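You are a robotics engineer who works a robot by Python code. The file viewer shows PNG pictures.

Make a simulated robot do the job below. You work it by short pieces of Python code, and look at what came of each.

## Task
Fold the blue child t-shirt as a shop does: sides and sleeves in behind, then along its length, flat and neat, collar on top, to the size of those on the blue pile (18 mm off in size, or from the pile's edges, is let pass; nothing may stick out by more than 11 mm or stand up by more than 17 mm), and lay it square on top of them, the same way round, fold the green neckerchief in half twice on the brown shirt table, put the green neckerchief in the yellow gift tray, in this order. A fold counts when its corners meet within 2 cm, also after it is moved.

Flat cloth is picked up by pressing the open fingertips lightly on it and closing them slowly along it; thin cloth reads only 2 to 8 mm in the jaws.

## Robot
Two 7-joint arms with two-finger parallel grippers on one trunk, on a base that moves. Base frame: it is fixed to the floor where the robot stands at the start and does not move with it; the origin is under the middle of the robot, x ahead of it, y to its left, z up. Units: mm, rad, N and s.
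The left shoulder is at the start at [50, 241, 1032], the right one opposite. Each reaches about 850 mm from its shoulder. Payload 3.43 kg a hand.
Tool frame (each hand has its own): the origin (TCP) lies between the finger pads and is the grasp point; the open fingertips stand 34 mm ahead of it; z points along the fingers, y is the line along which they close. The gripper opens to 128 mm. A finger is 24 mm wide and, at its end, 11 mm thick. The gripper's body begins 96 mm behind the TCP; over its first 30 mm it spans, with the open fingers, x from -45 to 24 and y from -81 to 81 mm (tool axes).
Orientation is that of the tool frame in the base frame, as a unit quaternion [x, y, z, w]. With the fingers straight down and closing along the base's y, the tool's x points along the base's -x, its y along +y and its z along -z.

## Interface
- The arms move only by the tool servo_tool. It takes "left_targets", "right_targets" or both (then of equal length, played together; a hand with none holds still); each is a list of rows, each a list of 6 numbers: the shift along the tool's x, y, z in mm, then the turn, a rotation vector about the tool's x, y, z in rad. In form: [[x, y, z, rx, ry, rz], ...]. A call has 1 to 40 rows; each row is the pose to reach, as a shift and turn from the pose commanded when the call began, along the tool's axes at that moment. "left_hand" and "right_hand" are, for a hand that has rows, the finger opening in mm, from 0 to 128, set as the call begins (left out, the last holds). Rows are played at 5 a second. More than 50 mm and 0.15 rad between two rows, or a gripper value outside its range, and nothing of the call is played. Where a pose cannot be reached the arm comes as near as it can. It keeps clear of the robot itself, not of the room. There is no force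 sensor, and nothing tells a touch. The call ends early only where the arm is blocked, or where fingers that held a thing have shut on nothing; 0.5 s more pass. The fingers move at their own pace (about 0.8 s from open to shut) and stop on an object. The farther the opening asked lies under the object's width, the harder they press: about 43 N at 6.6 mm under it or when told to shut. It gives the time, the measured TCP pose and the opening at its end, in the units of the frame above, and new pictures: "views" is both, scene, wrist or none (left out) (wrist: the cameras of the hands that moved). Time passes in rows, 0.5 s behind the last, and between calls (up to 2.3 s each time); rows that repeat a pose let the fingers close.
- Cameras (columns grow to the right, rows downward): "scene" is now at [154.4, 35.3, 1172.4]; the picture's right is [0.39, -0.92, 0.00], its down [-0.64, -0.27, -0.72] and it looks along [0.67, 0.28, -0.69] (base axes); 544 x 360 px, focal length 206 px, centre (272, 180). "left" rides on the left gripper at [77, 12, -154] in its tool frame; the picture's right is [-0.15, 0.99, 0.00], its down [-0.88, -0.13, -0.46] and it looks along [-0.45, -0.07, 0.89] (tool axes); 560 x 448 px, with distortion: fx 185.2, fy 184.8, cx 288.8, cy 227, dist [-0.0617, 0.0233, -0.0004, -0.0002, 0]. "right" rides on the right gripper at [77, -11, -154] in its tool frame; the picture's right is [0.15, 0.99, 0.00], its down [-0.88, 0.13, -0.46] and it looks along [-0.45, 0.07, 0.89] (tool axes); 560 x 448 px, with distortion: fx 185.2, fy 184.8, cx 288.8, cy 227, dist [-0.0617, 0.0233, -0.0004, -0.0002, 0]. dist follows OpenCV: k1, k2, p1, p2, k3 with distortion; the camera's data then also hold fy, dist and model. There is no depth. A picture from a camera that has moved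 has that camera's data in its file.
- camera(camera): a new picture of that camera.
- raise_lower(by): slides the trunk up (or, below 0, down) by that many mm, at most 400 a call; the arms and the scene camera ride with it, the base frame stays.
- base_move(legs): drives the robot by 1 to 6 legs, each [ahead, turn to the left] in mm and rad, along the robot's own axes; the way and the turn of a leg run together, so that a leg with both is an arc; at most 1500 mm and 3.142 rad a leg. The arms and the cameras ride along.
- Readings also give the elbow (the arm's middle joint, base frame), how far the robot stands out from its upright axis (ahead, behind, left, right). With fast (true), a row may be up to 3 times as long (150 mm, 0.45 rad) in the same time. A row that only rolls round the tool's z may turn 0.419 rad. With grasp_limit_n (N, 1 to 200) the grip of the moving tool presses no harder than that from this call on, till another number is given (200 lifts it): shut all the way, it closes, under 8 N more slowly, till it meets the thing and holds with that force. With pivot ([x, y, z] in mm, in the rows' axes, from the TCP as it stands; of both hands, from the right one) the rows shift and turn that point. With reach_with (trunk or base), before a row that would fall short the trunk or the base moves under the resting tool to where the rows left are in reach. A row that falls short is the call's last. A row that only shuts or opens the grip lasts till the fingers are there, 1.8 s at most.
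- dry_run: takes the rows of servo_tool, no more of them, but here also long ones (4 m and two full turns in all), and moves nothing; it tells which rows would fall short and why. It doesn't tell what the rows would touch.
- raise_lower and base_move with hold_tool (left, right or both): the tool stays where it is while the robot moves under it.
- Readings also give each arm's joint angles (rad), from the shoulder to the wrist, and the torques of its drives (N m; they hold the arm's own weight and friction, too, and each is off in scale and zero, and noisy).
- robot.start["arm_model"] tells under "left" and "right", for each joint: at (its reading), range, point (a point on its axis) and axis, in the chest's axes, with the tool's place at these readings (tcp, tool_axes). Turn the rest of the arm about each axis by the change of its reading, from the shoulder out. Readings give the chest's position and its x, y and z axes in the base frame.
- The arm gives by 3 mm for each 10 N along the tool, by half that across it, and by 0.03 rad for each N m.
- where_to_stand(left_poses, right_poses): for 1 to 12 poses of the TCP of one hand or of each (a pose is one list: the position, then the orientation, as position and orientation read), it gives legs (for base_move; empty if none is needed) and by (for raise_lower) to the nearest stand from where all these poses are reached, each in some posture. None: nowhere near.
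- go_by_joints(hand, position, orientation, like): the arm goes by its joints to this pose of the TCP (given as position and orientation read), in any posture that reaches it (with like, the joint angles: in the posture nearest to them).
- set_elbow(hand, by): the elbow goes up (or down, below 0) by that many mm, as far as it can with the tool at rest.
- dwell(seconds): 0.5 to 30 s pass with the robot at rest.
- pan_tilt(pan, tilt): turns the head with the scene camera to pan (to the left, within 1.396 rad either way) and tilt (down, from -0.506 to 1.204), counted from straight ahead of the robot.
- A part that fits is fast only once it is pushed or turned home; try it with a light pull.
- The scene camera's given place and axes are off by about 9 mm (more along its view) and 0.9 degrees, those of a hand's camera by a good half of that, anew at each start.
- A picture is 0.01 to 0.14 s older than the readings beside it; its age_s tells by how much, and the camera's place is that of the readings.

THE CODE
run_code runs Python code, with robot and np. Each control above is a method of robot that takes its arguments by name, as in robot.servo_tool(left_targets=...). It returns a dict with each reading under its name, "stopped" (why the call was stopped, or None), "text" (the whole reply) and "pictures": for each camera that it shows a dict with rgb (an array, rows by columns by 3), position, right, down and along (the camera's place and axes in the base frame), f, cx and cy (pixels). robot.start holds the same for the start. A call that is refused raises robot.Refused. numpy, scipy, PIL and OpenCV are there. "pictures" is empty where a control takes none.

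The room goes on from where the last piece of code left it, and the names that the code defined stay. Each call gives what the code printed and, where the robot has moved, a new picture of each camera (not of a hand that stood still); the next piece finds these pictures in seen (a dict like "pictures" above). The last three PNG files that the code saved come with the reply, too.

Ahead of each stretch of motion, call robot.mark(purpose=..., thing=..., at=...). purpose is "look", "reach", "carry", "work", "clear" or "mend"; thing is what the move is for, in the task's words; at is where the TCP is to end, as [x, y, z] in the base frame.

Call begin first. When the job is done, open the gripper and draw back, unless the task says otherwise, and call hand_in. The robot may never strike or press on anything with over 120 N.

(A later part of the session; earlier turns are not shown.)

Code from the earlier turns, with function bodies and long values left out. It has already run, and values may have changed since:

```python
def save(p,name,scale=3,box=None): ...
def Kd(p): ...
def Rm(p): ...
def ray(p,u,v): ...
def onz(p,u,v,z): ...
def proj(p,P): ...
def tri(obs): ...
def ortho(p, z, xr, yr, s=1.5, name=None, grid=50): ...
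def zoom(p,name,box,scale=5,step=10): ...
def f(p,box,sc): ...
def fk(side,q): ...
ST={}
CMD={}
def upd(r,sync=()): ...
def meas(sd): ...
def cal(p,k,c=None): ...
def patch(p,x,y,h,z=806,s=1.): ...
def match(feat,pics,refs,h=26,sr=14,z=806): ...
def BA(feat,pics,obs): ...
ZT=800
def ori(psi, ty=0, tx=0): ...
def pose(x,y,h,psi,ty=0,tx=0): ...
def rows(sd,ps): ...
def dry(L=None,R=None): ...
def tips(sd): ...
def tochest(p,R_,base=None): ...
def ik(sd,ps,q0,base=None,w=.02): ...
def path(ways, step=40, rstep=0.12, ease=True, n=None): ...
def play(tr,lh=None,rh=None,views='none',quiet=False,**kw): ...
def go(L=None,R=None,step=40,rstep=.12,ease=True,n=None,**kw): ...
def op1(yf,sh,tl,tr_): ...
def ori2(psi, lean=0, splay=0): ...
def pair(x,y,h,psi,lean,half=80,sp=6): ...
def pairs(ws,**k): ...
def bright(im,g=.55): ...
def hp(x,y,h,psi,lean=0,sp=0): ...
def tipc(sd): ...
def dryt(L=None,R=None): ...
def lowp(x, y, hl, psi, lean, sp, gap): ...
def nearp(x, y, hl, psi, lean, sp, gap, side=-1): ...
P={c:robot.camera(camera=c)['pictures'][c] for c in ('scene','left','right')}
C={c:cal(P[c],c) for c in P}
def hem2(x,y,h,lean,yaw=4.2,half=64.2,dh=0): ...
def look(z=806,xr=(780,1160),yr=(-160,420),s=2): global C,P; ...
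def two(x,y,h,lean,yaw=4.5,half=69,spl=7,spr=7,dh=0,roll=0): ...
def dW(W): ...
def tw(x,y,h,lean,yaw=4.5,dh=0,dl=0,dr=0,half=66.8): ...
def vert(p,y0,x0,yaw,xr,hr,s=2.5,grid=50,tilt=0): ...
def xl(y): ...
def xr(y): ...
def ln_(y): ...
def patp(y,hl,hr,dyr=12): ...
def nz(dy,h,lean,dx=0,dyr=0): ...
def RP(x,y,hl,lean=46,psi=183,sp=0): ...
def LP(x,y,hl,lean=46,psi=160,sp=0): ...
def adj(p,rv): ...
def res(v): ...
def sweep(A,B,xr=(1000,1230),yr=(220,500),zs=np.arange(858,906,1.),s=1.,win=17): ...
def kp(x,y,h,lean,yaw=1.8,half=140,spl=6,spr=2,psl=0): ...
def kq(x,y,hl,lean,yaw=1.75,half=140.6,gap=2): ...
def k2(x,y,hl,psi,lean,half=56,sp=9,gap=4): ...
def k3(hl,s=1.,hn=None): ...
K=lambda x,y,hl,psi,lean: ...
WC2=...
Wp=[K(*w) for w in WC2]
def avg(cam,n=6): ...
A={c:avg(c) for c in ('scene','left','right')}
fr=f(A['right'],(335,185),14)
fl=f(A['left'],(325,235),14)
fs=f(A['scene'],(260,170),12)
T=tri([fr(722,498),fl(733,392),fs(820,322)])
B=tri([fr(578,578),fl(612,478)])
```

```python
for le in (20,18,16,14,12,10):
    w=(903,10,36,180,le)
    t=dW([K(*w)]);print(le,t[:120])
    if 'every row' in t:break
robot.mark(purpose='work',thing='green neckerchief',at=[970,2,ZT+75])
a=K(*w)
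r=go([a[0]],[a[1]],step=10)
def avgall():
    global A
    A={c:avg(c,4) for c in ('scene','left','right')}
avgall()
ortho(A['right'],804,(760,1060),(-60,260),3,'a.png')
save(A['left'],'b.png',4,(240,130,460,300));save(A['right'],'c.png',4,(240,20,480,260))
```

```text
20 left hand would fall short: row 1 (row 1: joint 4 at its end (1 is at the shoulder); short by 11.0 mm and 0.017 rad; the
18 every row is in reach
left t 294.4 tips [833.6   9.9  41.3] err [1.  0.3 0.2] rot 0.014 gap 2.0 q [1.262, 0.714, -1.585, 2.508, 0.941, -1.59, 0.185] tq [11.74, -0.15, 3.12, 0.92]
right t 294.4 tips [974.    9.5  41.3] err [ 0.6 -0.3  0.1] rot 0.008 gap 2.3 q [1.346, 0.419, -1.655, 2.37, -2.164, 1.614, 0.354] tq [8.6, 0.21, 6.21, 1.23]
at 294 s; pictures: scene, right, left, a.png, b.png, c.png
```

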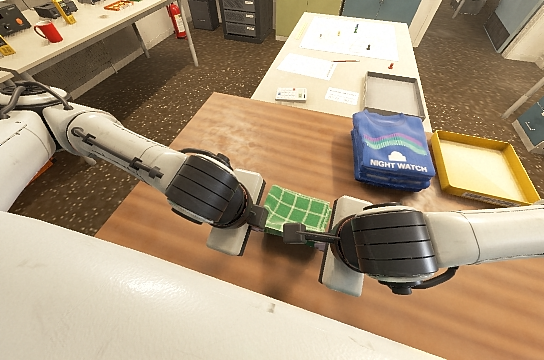

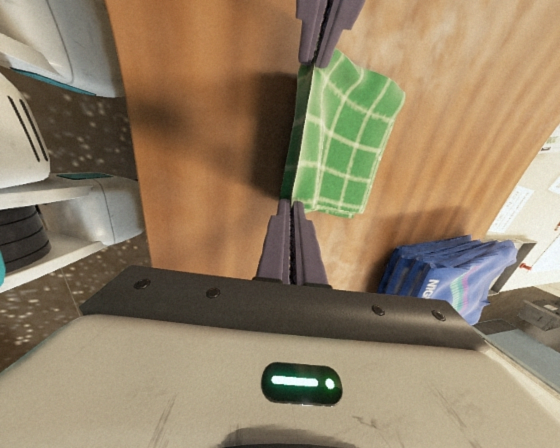

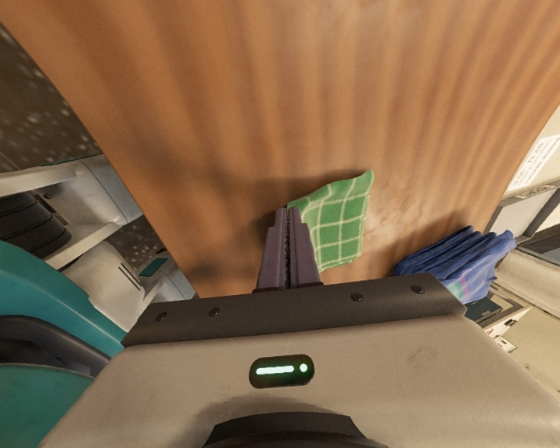

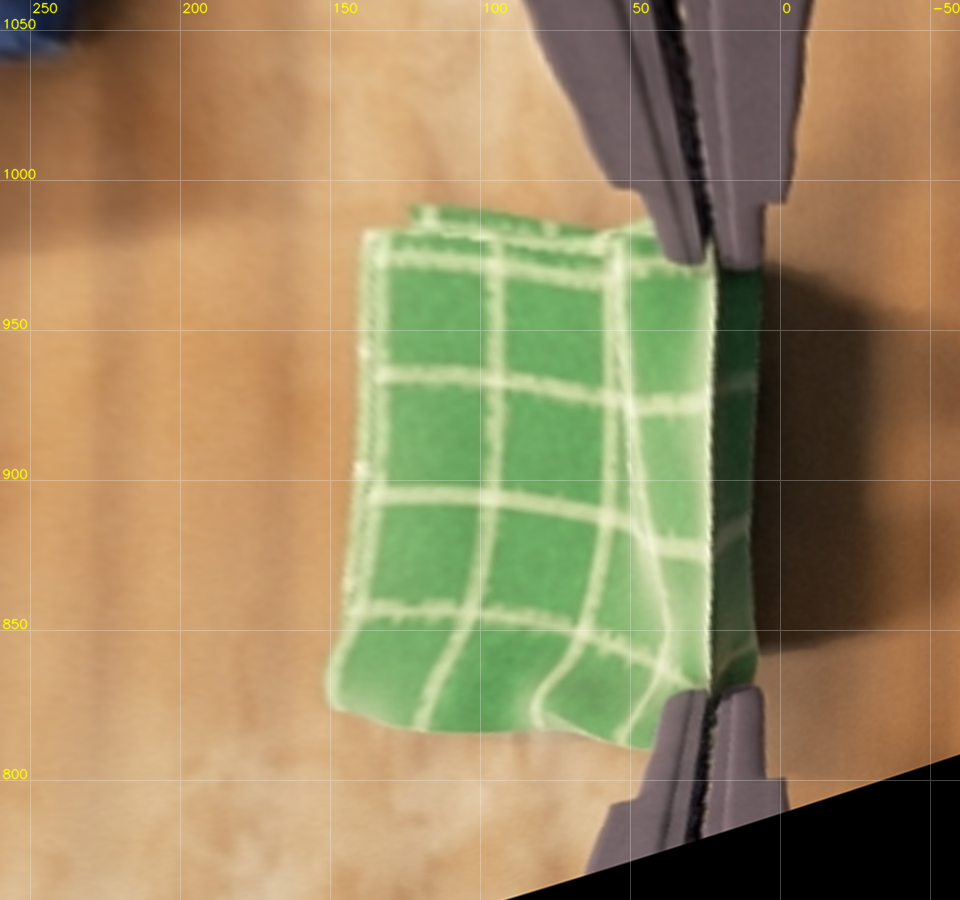

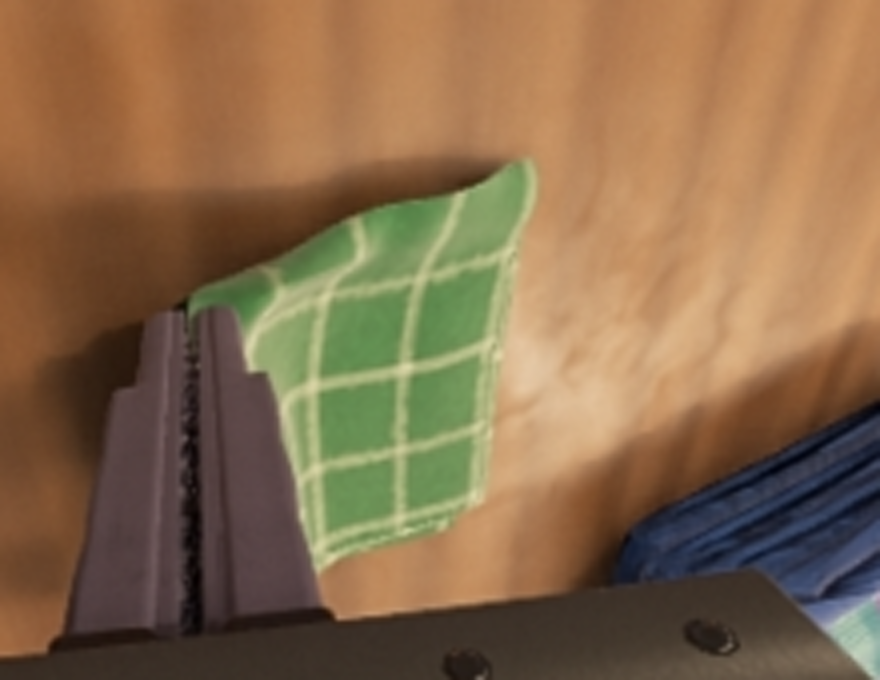

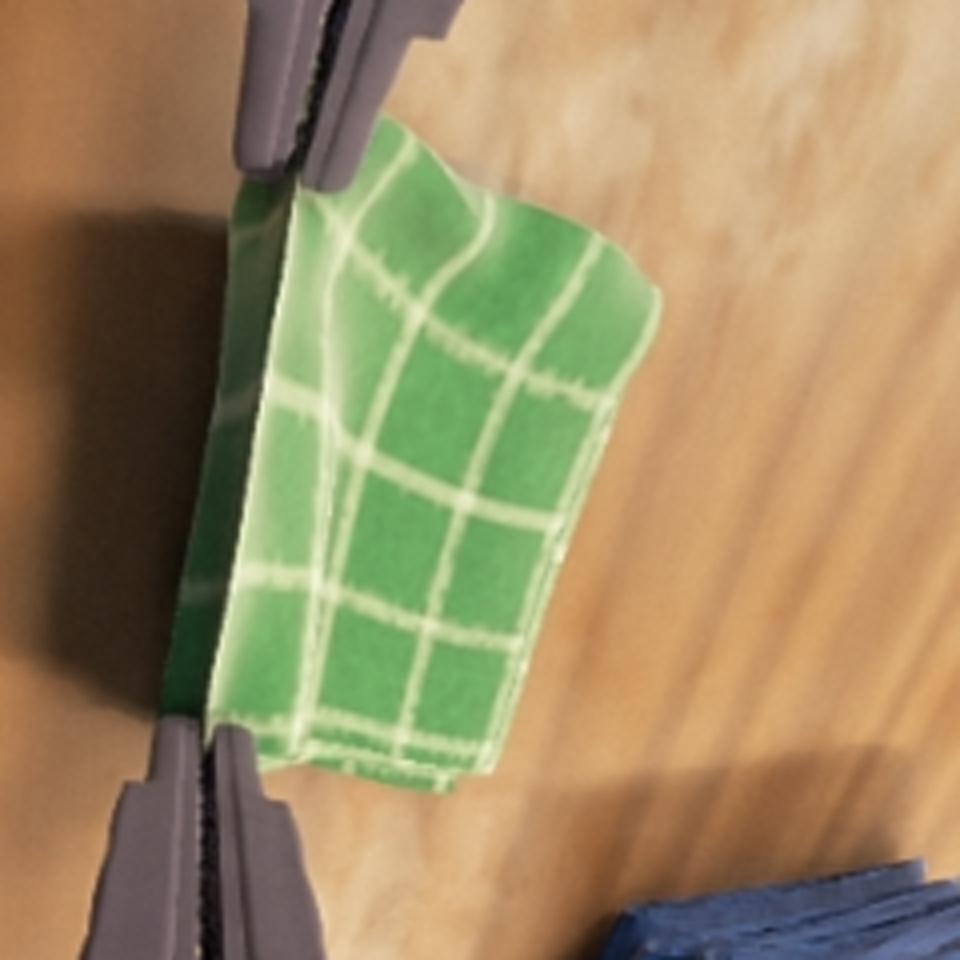

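```python
print([j['range'] for j in robot.start['arm_model']['right']['joints']] if 'joints' in robot.start['arm_model']['right'] else robot.start['arm_model']['right'])
WD1=[(896,6,90,180,4),(884,-20,160,180,-10),(882,-40,158,180,-22),(882,-28,140,180,-26),(882,32,130,180,-26),(882,70,114,180,-26)]
WD2=[(882,114,78,180,-26),(882,174,24,180,-26),(882,190,8,180,-26)]
print(dW([K(*w) for w in WD1+WD2]))
```

```text
{'at': [2.62236, 0.22916, -1.75929, 1.51303, -0.55781, 1.71915, -1.87955], 'range': [[-1.15192, 2.96706], [-0.40143, 2.56563], [-2.56563, 2.56563], [0.03491, 2.51327], [-2.86234, 2.86234], [-2.00713, 2.00713], [-3.00197, 3.00197]], 'point': [[50.0, -176.8, 0.0], [50.0, -241.2, 0.0], [94.9, -262.3, 78.6], [205.3, -292.5, 264.1], [243.5, -207.7, 295.2], [304.9, -15.5, 325.7], [304.9, -15.4, 270.7]], 'axis': [[0.0, -1.0, 0.0], [0.8682, 0.0, -0.4963], [0.4833, -0.2272, 0.8455], [-0.8317, 0.1825, 0.5244], [0.3009, 0.9419, 0.1495], [-0.9526, 0.3041, 0.0013], [-0.0007, 0.002, -1.0]], 'slides': [False, False, False, False, False, False, False], 'tcp': [304.7, -15.1, 89.7], 'tool_axes': [[-1.0, 0.0002, 0.0007], [0.0002, 1.0, 0.002], [-0.0007, 0.002, -1.0]]}
every row is in reach
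at 294 s; pictures: scene
```

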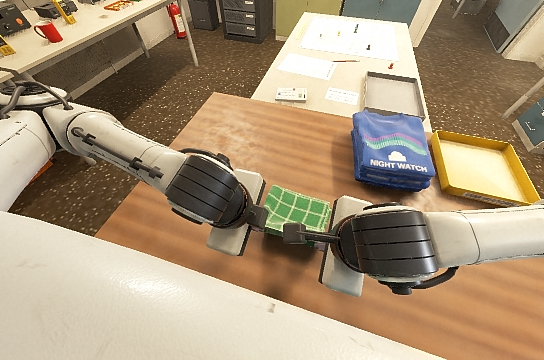

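```python
base=[K(*w)[1] for w in [WD1[1],WD2[-1]]]
g=[hp(882,205,0,180,-8),hp(882,205,170,180,-8)]
# turn during the carry
for name,seq in {
 'to360':[hp(1000,200,260,225,0),hp(1150,250,260,290,-10),hp(1300,380,220,345,-30),hp(1390,480,155,360,-45),hp(1390,315,12,360,-30)],
 'to0':[hp(1000,200,260,135,0),hp(1150,250,260,70,-10),hp(1300,380,220,15,-30),hp(1390,480,155,0,-45),hp(1390,315,12,0,-30)]}.items():
    print(name,dryt(None,base+g+seq)[:400])
g2=[hp(920,205,60,90,0),hp(882,205,30,0,8),hp(882,205,0,0,8),hp(882,205,170,0,8)]
seq=[hp(1000,200,260,45,0),hp(1150,250,260,110,10),hp(1300,380,220,165,30),hp(1390,480,155,180,45),hp(1390,315,12,180,30)]
print('from0',dryt(None,base+g2+seq)[:400])
```

```text
to360 right hand would fall short: row 7, 8, 9 (row 7: joint 7 at its end (1 is at the shoulder); short by 153.0 mm and 0.82 rad; another posture of the arm reaches the last pose; with reach_with the robot looks for a place from which the rows are in reach)
to0 every row is in reach
from0 right hand would fall short: row 4, 5, 6, 7 (row 4: joint 7 at its end (1 is at the shoulder); short by 8.0 mm and 0.785 rad; another posture of the arm reaches the last pose; with reach_with the robot looks for a place from which the rows are in reach)
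at 294 s; pictures: scene
```

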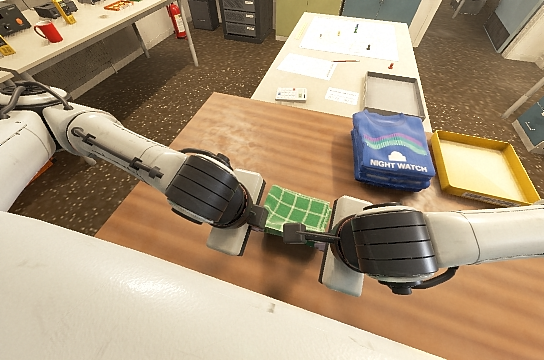

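```python
Wp=[K(*w) for w in WD1]
robot.mark(purpose='mend',thing='green neckerchief',at=[955,85,ZT+150])
r=go([a for a,b in Wp],[b for a,b in Wp],step=20,rstep=.09)
print(ST['left_elbow'],ST['right_elbow'])
look()
save(P['scene'],'a.png',5,(210,150,380,310))
save(P['left'],'b.png',4,(170,100,400,290));save(P['right'],'c.png',4,(170,20,400,290))
```

```text
left t 298.3 tips [812.4  68.7 120.9] err [ 0.8 -1.2  0.1] rot 0.004 gap 2.0 q [1.456, 0.579, -1.408, 1.593, 1.927, -1.812, -0.468] tq [19.44, -0.1, 4.38, 0.29]
right t 298.3 tips [952.7  70.1 120.9] err [0.3 0.1 0.1] rot 0.002 gap 2.3 q [1.445, 0.265, -1.388, 1.412, -1.25, 1.778, -0.344] tq [13.08, 0.46, 7.83, 1.07]
[544.0, 10.0, 1134.0] [1241.0, 42.0, 1127.0]
at 299 s; pictures: scene, right, left, a.png, b.png, c.png
```

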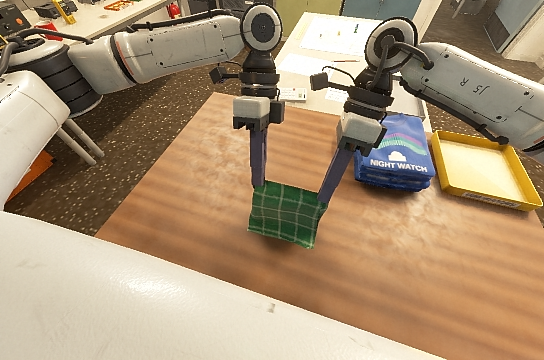

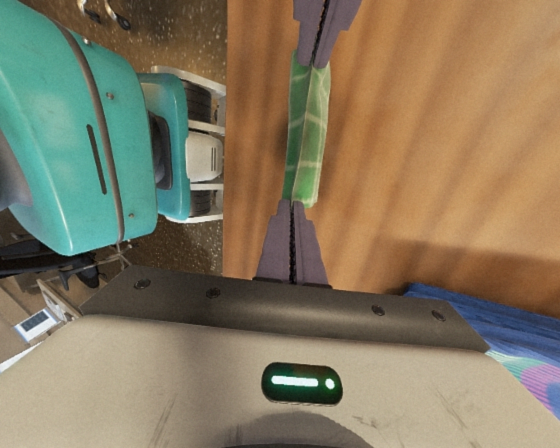

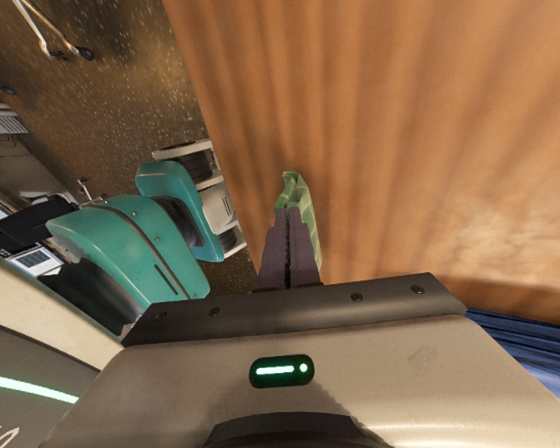

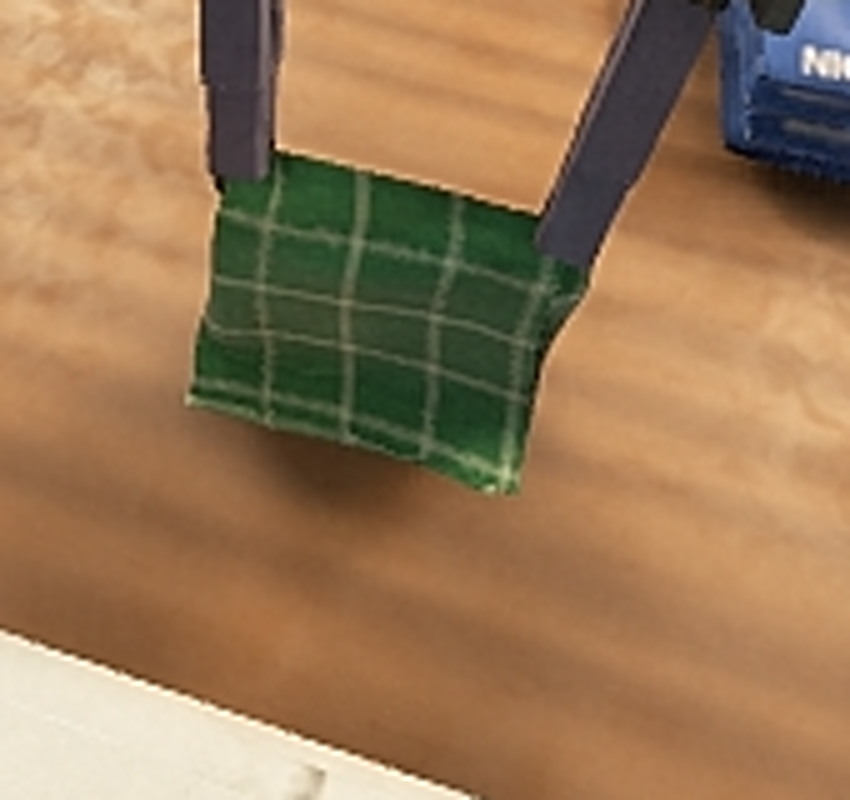

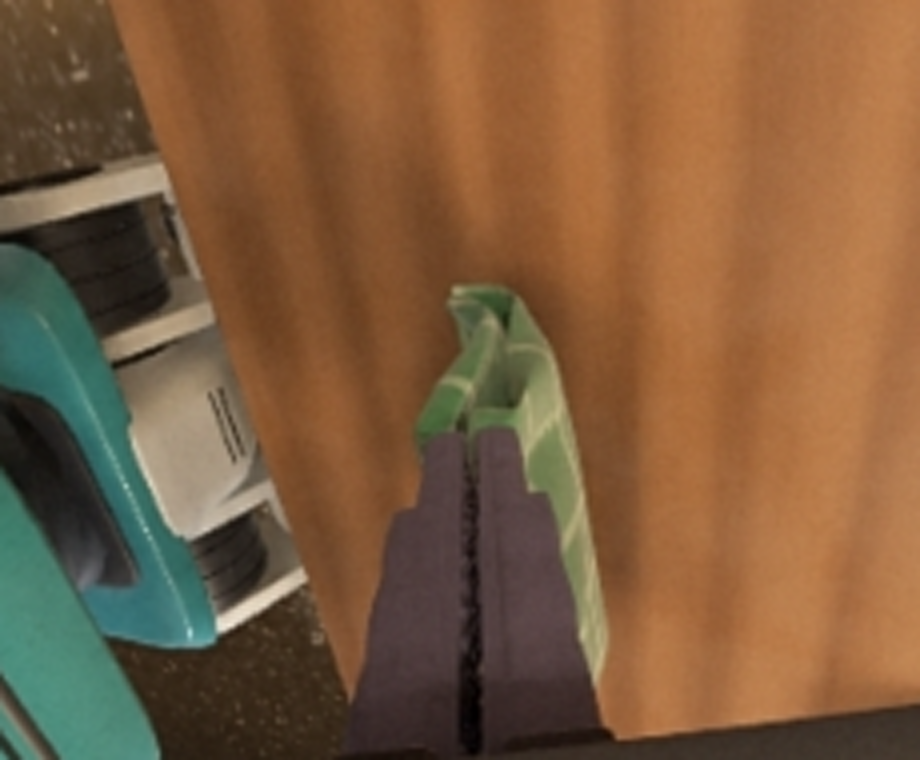

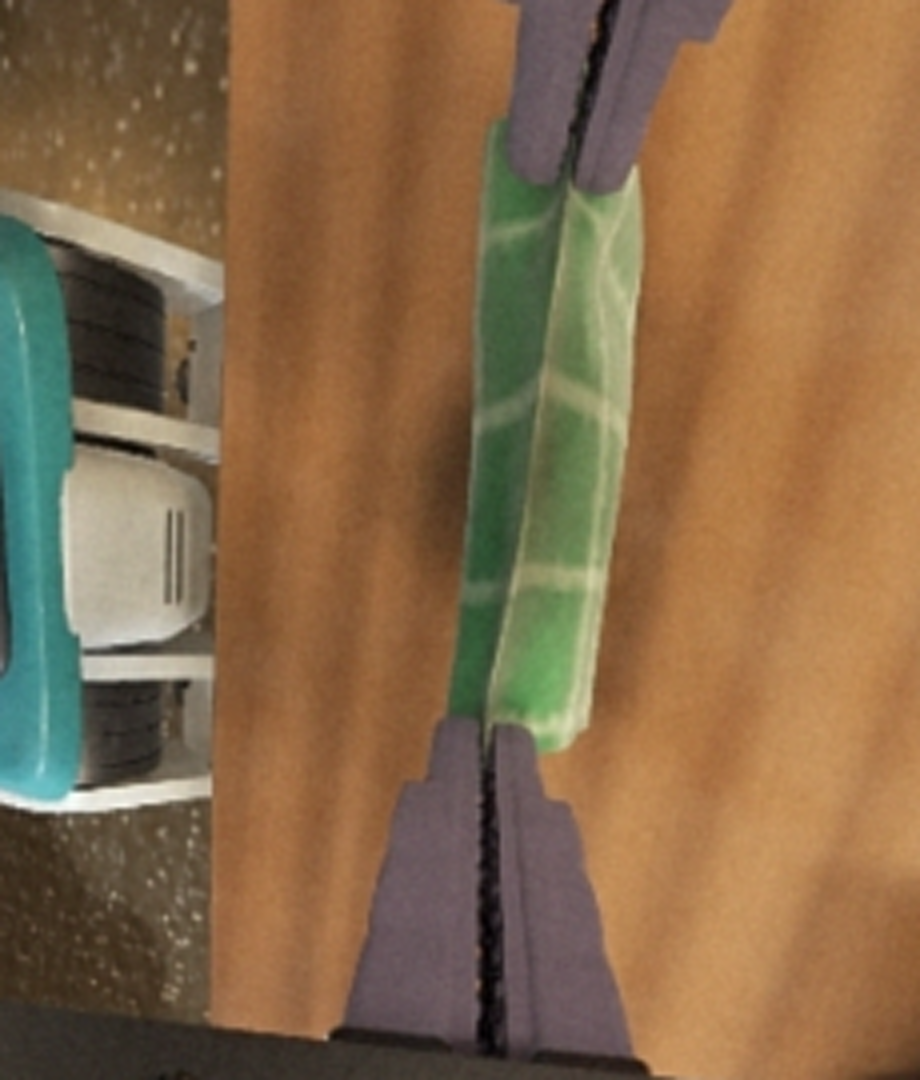

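```python
WD2=[(882,116,78,180,-26),(882,178,24,180,-26),(882,196,8,180,-26)]
Wp=[K(*w) for w in WD2]
print(dW(Wp))
robot.mark(purpose='work',thing='green neckerchief',at=[955,211,ZT+45])
r=go([a for a,b in Wp],[b for a,b in Wp],step=18,rstep=.09)
avgall()
ortho(A['right'],804,(740,1040),(-20,280),3,'a.png')
ortho(A['scene'],804,(740,1040),(-20,280),3,'b.png')
save(A['left'],'c.png',4,(130,130,360,300))
```

```text
right hand would fall short: row 3 (row 3: the arm is stretched; short by 7.0 mm and 0.0 rad; the last pose is in reach with the trunk moved by -50.0 mm; with reach_with the robot looks for a place from which the rows are in reach)
STOP None t: 304.8
left_position: [808.7, 209.5, 845.1]
left_orientation: [-0.01, 0.973, -0.226, 0.051]
left_finger_gap: 2.0
left_joint angles: [1.358, 0.182, -1.48, 0.674, 1.712, -1.791, -1.04]
left_joint torques: [23.56, -0.3, 2.4, 0.19, 0.13, -0.2, 0.1]
left_elbow: [661.0, 43.0, 1098.0]
right_position: [956.5, 205.8, 848.9]
right_orientation: [0.01, 0.973, -0.225, -0.052]
right_finger_gap: 2.3
right_joint angles: [1.388, -0.23, -1.506, 0.202, -1.421, 1.782, -1.105]
right_joint torques: [14.36, -0.3, 1.41, 0.89, 0.12, 0.31, 0.06]
right_elbow: [1089.0, 32.0, 1108.0]
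right hand out of reach, approached as far as the arm can: row 11 (row 11: the arm is stretched; short by 6.0 mm and 0.0 rad)
left joints allow a turn about the tool's z of: [1.92, -4.014]
right joints allow a turn about the tool's z of: [0.524, -1.92]
trunk travel left (down, up): [-333.0, 68.0]
robot x, y, heading: [937.8, -308.7, 1.569]
stands out: [680.0, 280.0, 340.0, 300.0]
chest position: [937.1, -310.1, 1161.5]
chest axes: [[0.0022, 1.0, 0.0], [-1.0, 0.0022, 0.0], [0.0, 0.0, 1.0]]
head pan, tilt: [0.298, 0.948]
left t 304.8 tips [812.2 194.6  14.7] err [0. 0. 0.] rot 0.0 gap 2.0 q [1.358, 0.182, -1.48, 0.674, 1.712, -1.791, -1.04] tq [23.56, -0.3, 2.4, 0.19]
right t 304.8 tips [952.9 191.   18.5] err [0. 0. 0.] rot 0.0 gap 2.3 q [1.388, -0.23, -1.506, 0.202, -1.421, 1.782, -1.105] tq [14.36, -0.3, 1.41, 0.89]
at 305 s; pictures: scene, right, left, a.png, b.png, c.png
```

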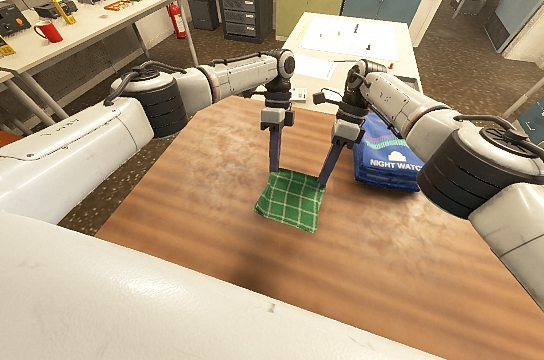

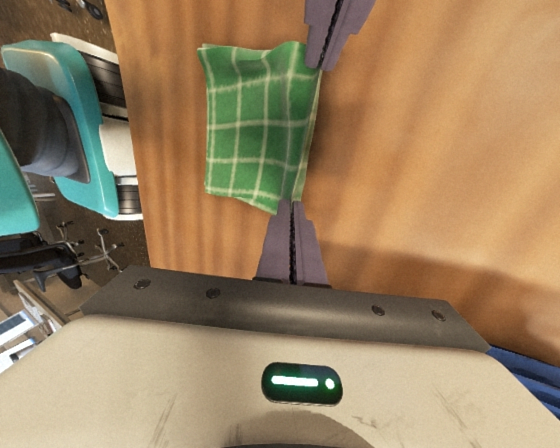

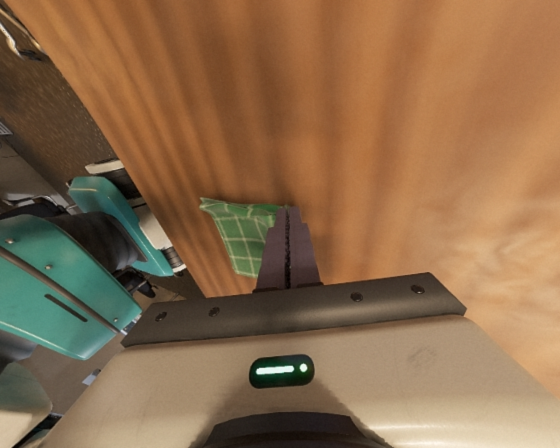

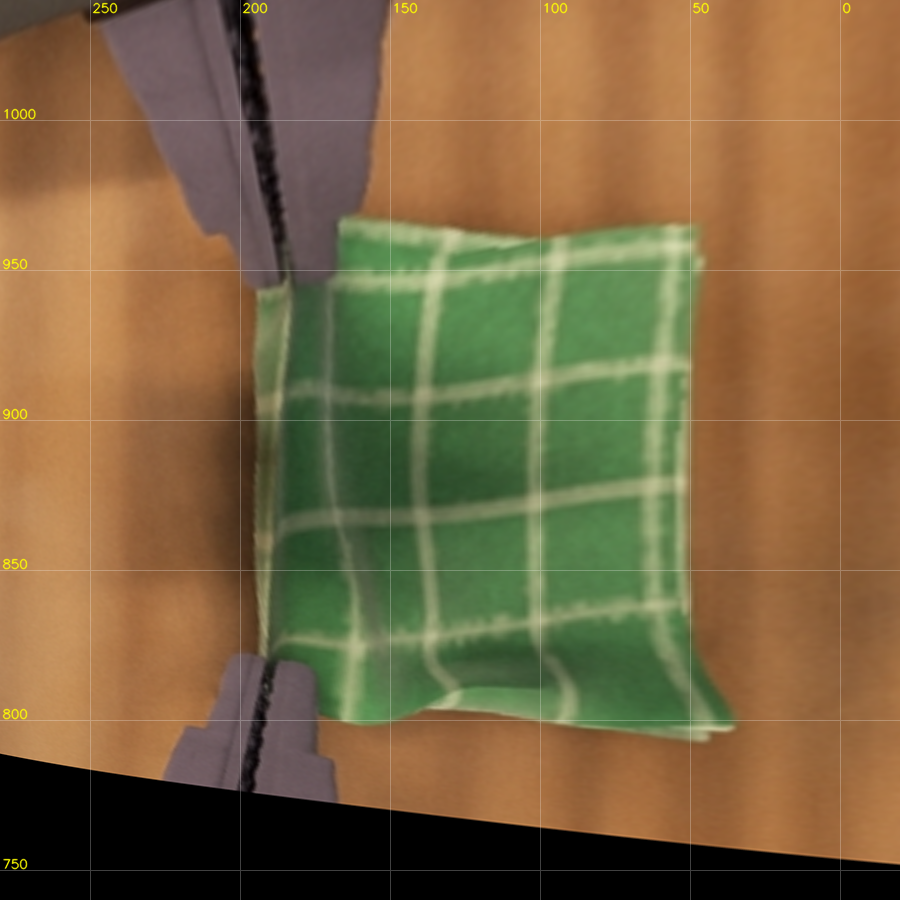

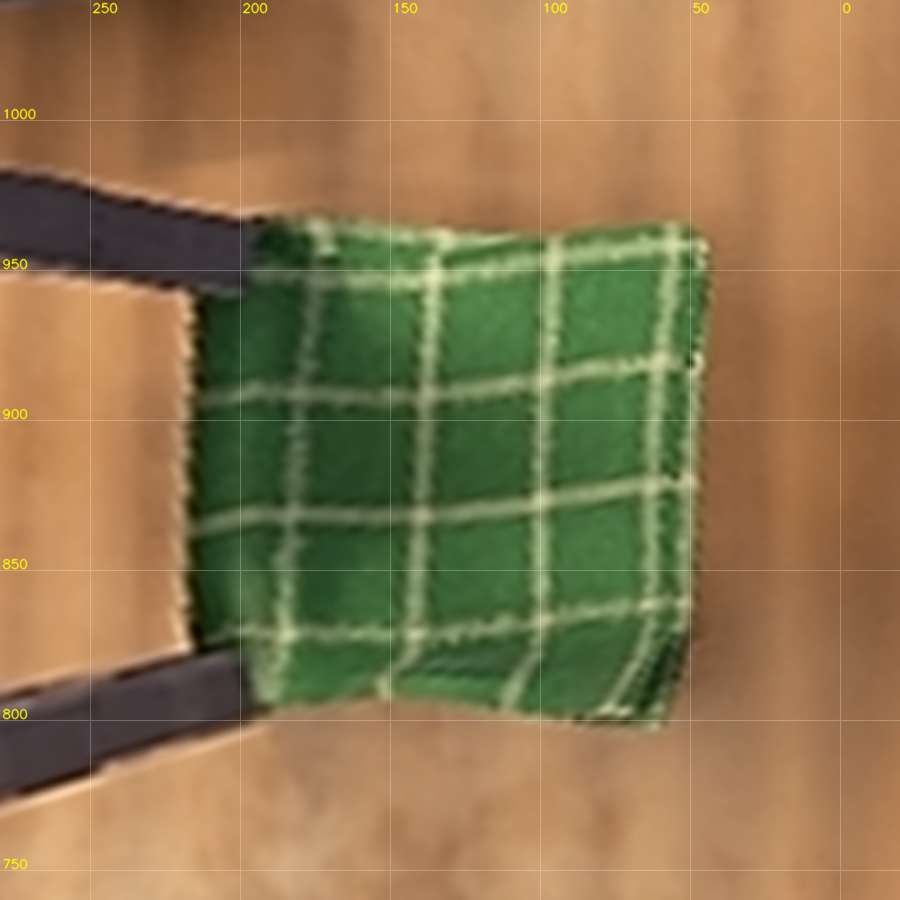

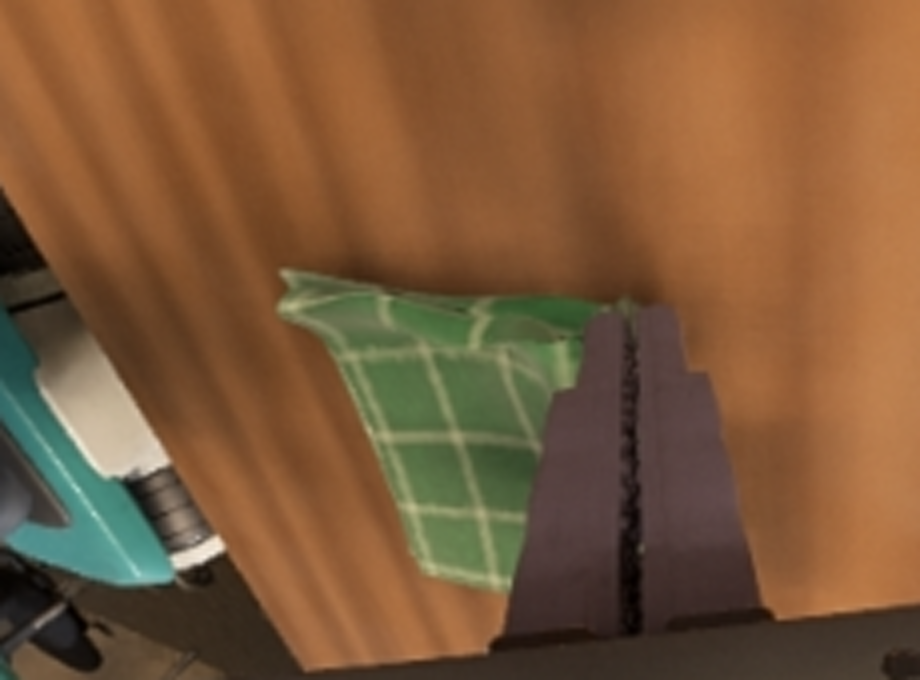

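```python
L=[lowp(812,208,12,180,-20,-6,22),lowp(811,226,26,180,-12,-6,22),lowp(790,226,80,180,-4,-6,22),hp(700,150,190,180,0,-6),hp(620,60,210,180,0,0)]
R=[lowp(953,204,14,180,-19,6,22),lowp(953,222,27,180,-11,6,22),lowp(950,226,62,180,-6,5,22),hp(915,216,72,180,-6,2),hp(884,208,60,180,-6,0)]
t=dryt(L,R);print(t)
if 'every row' in t:
    robot.mark(purpose='clear',thing='green neckerchief',at=[884,212,ZT+94])
    r=play({'left':[CMD['left']],'right':[CMD['right']]},lh=22,rh=22,grasp_limit_n=30)
    r=go(L[:3],R[:3],step=16,rstep=.08)
    look()
    ortho(C['scene'],804,(740,1040),(-20,280),3,'b.png')
    ortho(C['right'],804,(740,1040),(-20,280),3,'a.png')
    save(P['left'],'c.png',4,(130,130,360,300))
```

```text
every row is in reach
left t 305.8 tips [812.  194.6  14.7] err [-0.2  0.   0. ] rot 0.002 gap 21.8 q [1.36, 0.183, -1.48, 0.675, 1.71, -1.791, -1.038] tq [22.94, -1.28, 2.63, 0.44]
right t 305.8 tips [953.3 191.3  18.4] err [ 0.4  0.3 -0.1] rot 0.0 gap 22.2 q [1.388, -0.23, -1.508, 0.202, -1.421, 1.782, -1.105] tq [14.57, -1.11, 1.94, 0.7]
left t 308.0 tips [790.  226.   82.6] err [ 0.1  0.  -0.2] rot 0.002 gap 21.8 q [1.489, 0.51, -1.47, 1.304, 1.609, -1.587, -0.77] tq [21.55, -1.12, 4.38, -0.17]
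right t 308.0 tips [950.4 225.8  65.1] err [ 0.1 -0.2 -0.2] rot 0.007 gap 22.2 q [1.489, 0.106, -1.518, 0.998, -1.531, 1.566, -0.677] tq [14.55, -0.14, 6.48, 0.59]
at 308 s; pictures: scene, right, left, b.png, a.png, c.png
```

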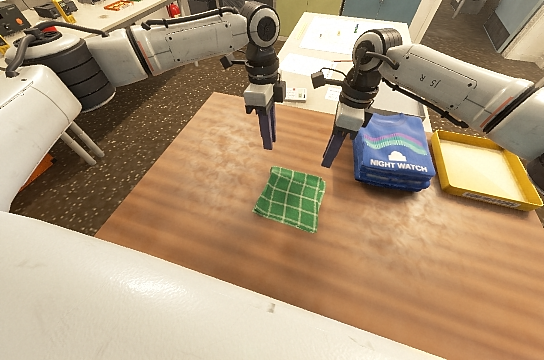

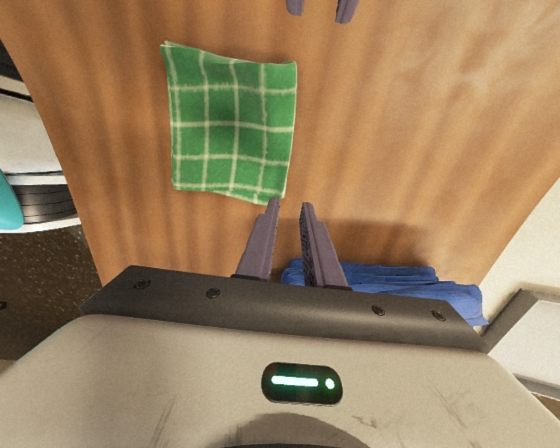

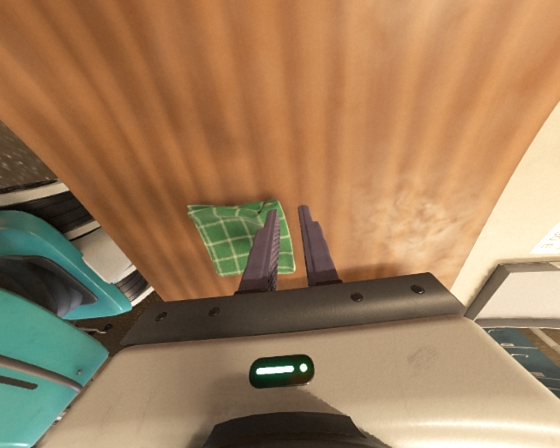

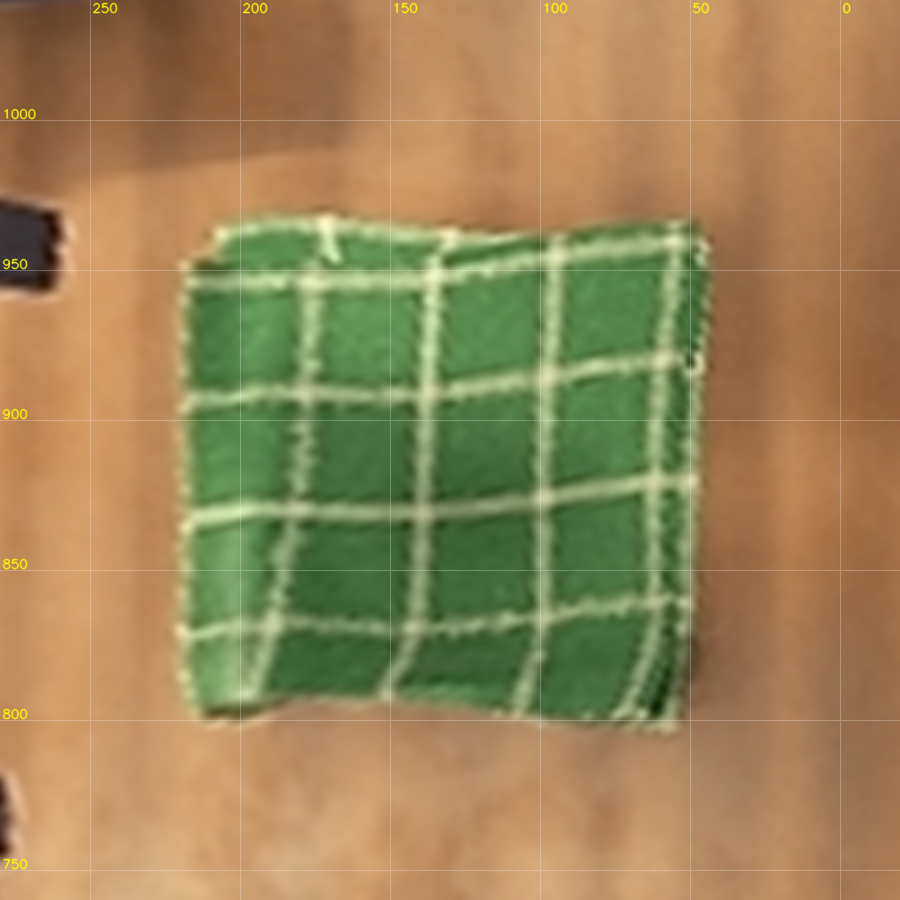

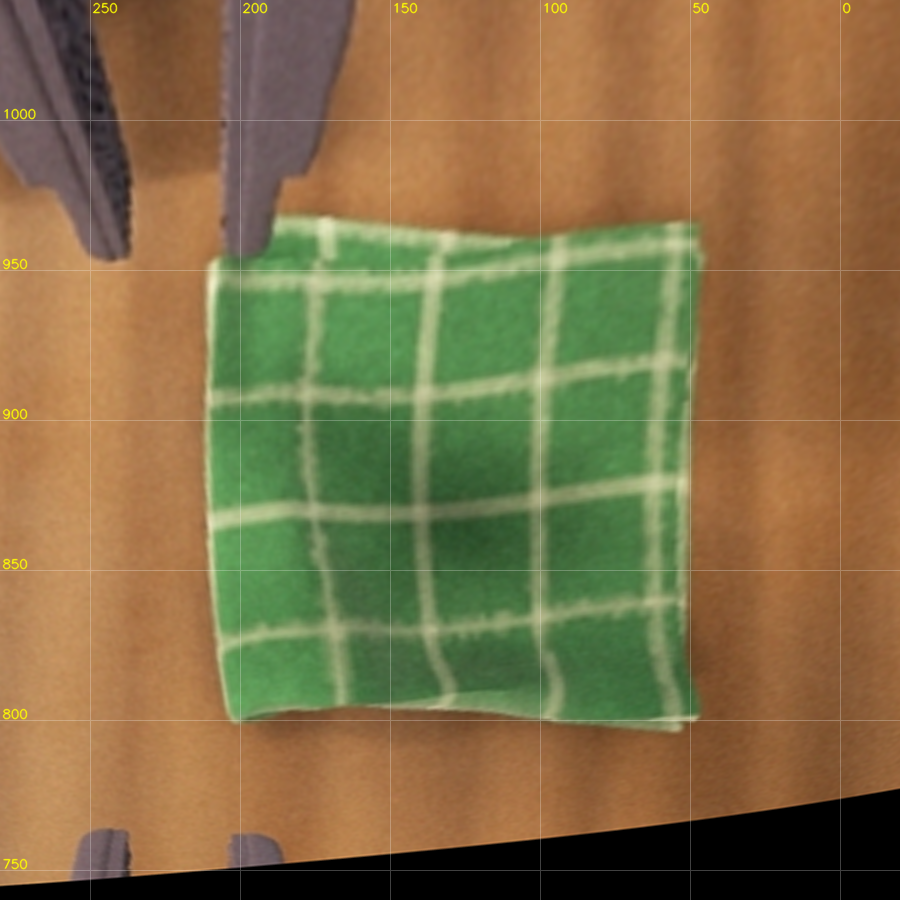

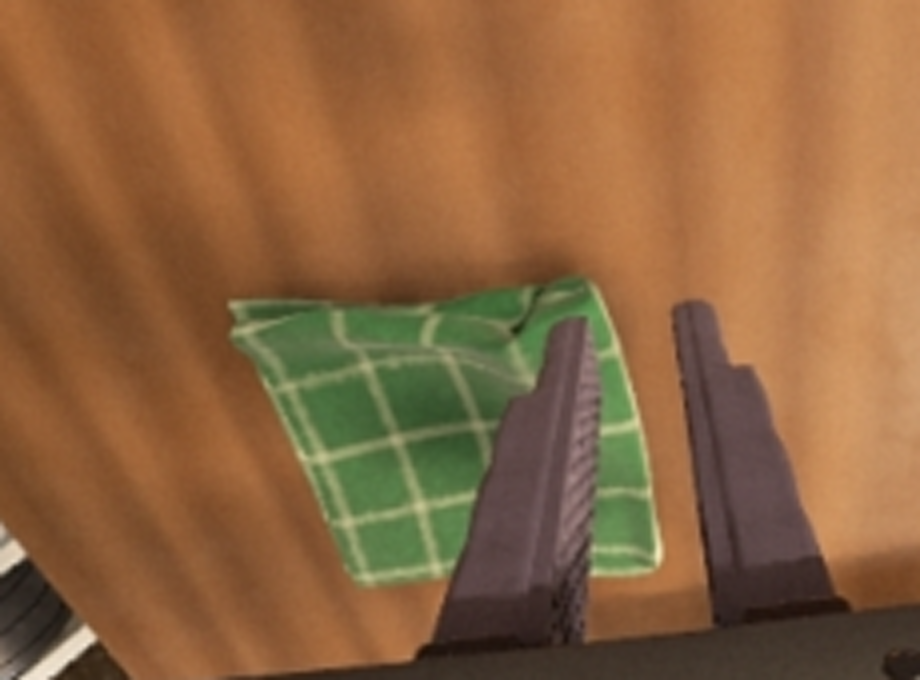

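```python
avgall()
save(A['scene'],'a.png',11,(245,158,335,240));save(A['right'],'b.png',6,(150,30,310,215));save(A['left'],'c.png',8,(180,190,310,290))
```

```text
at 308 s; pictures: a.png, b.png, c.png
```

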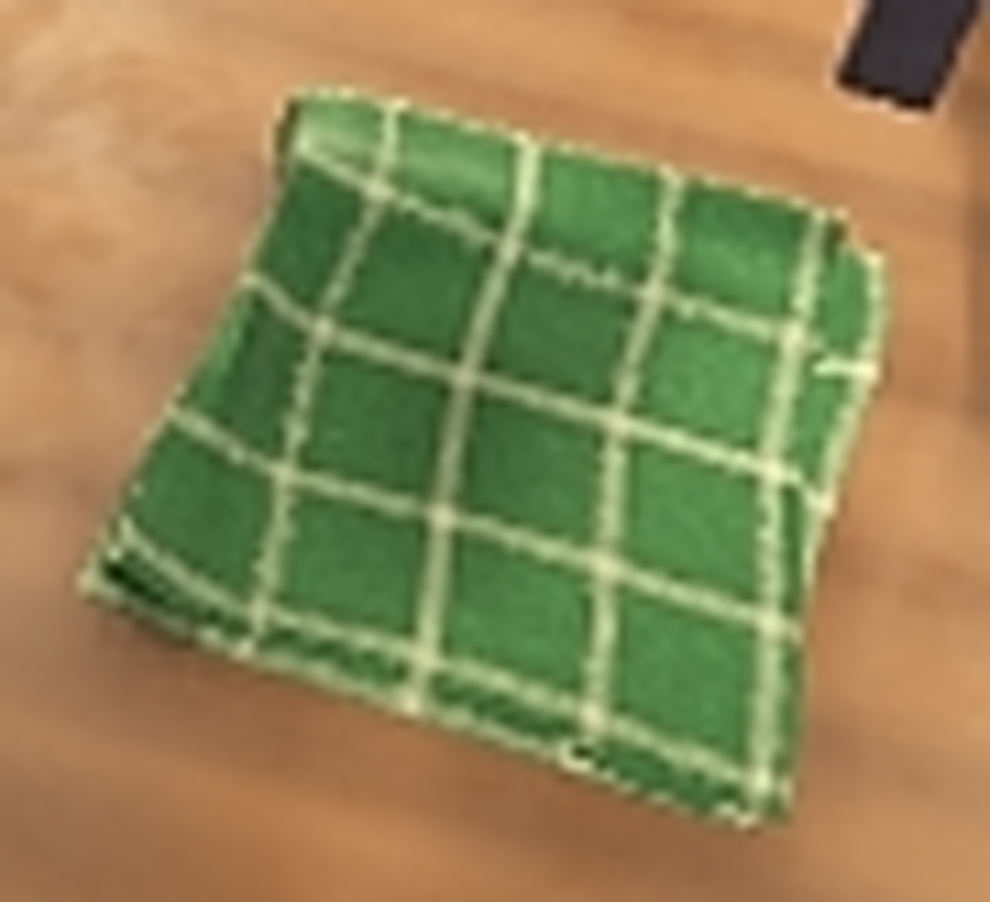

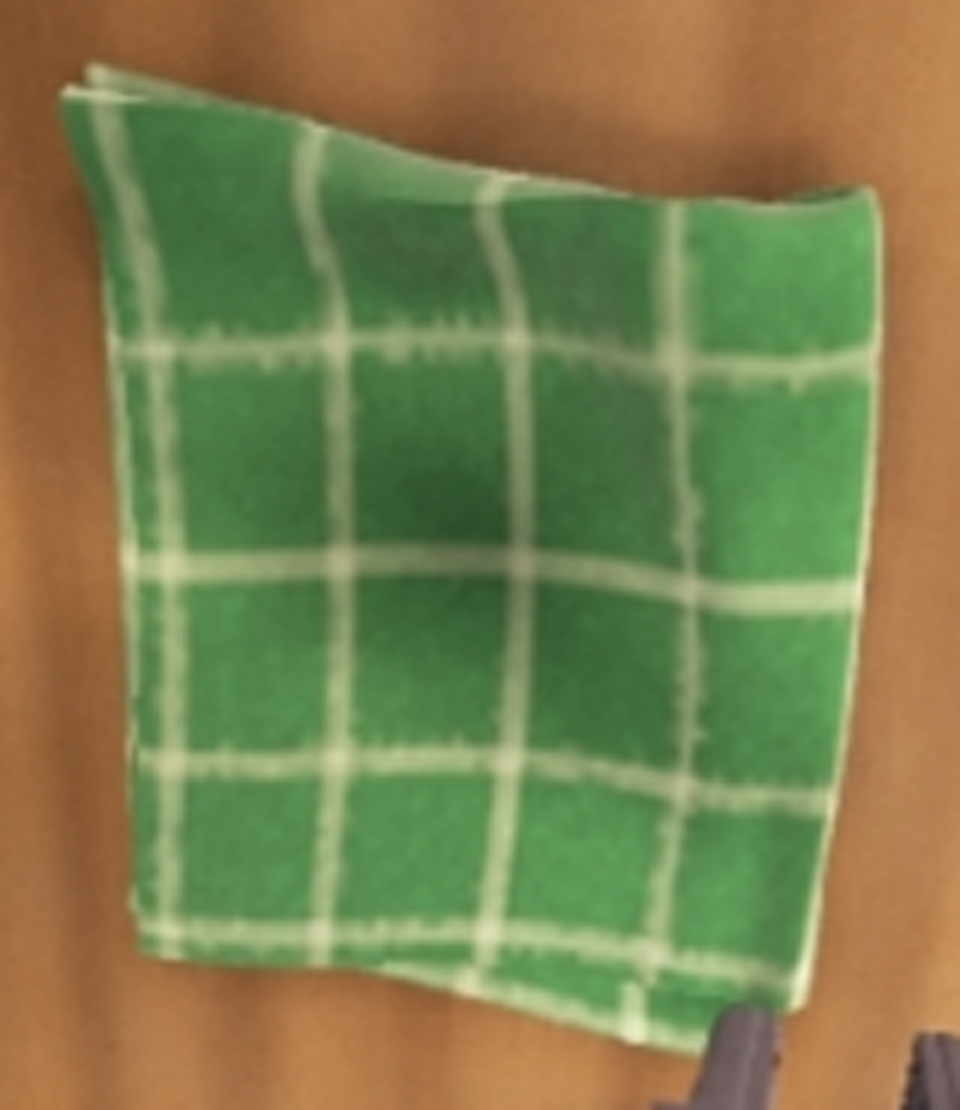

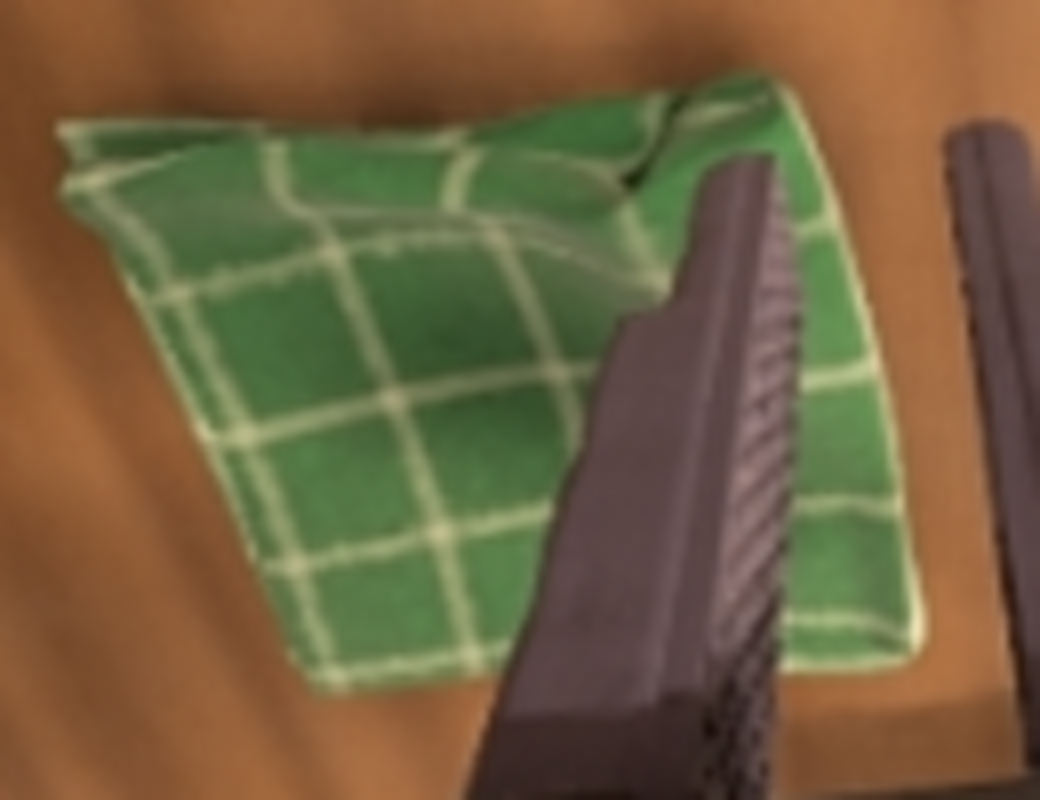

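```python
fs=f(A['scene'],(245,158),11);fr=f(A['right'],(150,30),6);fl=f(A['left'],(180,190),8)
pts={'fold s2':[fs(393,102),fr(875,355),fl(836,218)],
'fold s3':[fs(530,140),fr(860,592),fl(876,368)],
'fold s4':[fs(673,175),fr(832,800),fl(903,508)],
'fold s5':[fs(825,213),fr(803,985),fl(920,640)],
'row1 s2':[fs(375,192),fr(676,366)],
'row1 s3':[fs(513,250),fr(690,592)],
'row1 s4':[fs(655,295),fr(682,792)],
'row2 s3':[fs(465,378),fr(520,560),fl(553,372)],
'row3 s3':[fs(442,515),fr(341,560),fl(393,400)],
'row4 s3':[fs(426,665),fr(170,568),fl(242,437)],
'left top':[fr(62,88),fl(58,188)],
'left bot':[fr(88,64),fl(56,122),fs(80,588)],
'right':[fr(141,954),fl(316,692),fs(792,812)]}
for k,v in pts.items():
    X,e=tri(v);print(k,X.round(1),np.abs(e).max())
```

```text
fold s2 [828.6 209.6 815.9] 1.3
fold s3 [867.  211.8 811.8] 0.8
fold s4 [906.2 212.1 811.3] 0.9
fold s5 [946.2 211.1 812.5] 0.7
row1 s2 [835.1 173.7 823.5] 0.4
row1 s3 [871.1 176.7 809.6] 0.4
row1 s4 [909.5 177.7 804.3] 0.0
row2 s3 [868.5 139.5 802.1] 0.8
row3 s3 [873.  100.2 801.6] 0.8
row4 s3 [879.4  60.9 802. ] 0.6
left top [804.4  56.3 815.2] 0.6
left bot [796.2  54.2 804.1] 1.0
right [965.6  48.6 804. ] 1.0
at 308 s; pictures: none, as the robot has not moved
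```

```python
L=[hp(745,190,125,180,0,-5),hp(690,140,165,180,0,-3),hp(650,100,190,180,0,0),hp(635,85,200,180,0,0)]
R=[lowp(925,217,58,180,-5,3,34),lowp(892,207,42,180,-3,1,34),lowp(883,205,20,180,-3,0,34),lowp(883,205,-0.6,180,-3,0,34)]
t=dryt(L,R);print(t)
if 'every row' in t:
    robot.mark(purpose='reach',thing='green neckerchief',at=[883,207,ZT+35])
    r=go(L,R,step=22,rstep=.08,rh=34)
    print(r['right_joint torques'])
    look()
    save(P['scene'],'a.png',7,(230,130,360,250));save(P['right'],'b.png',3,(60,40,400,300))
```

```text
every row is in reach
left t 311.2 tips [634.8  85.2 200.2] err [-0.3  0.1  0.2] rot 0.007 gap 21.8 q [1.681, 1.134, -1.339, 1.988, 1.756, -1.85, -0.677] tq [13.15, -1.64, 3.91, -1.2]
right t 311.2 tips [883.4 205.1   0.9] err [ 0.5 -0.1  0.1] rot 0.005 gap 34.3 q [1.407, -0.117, -1.621, 0.874, -1.635, 1.468, -0.574] tq [13.02, -0.5, 5.57, 0.45]
[13.02, -0.5, 5.57, 0.45, 0.08, 0.01, 0.0]
at 311 s; pictures: scene, right, left, a.png, b.png
```

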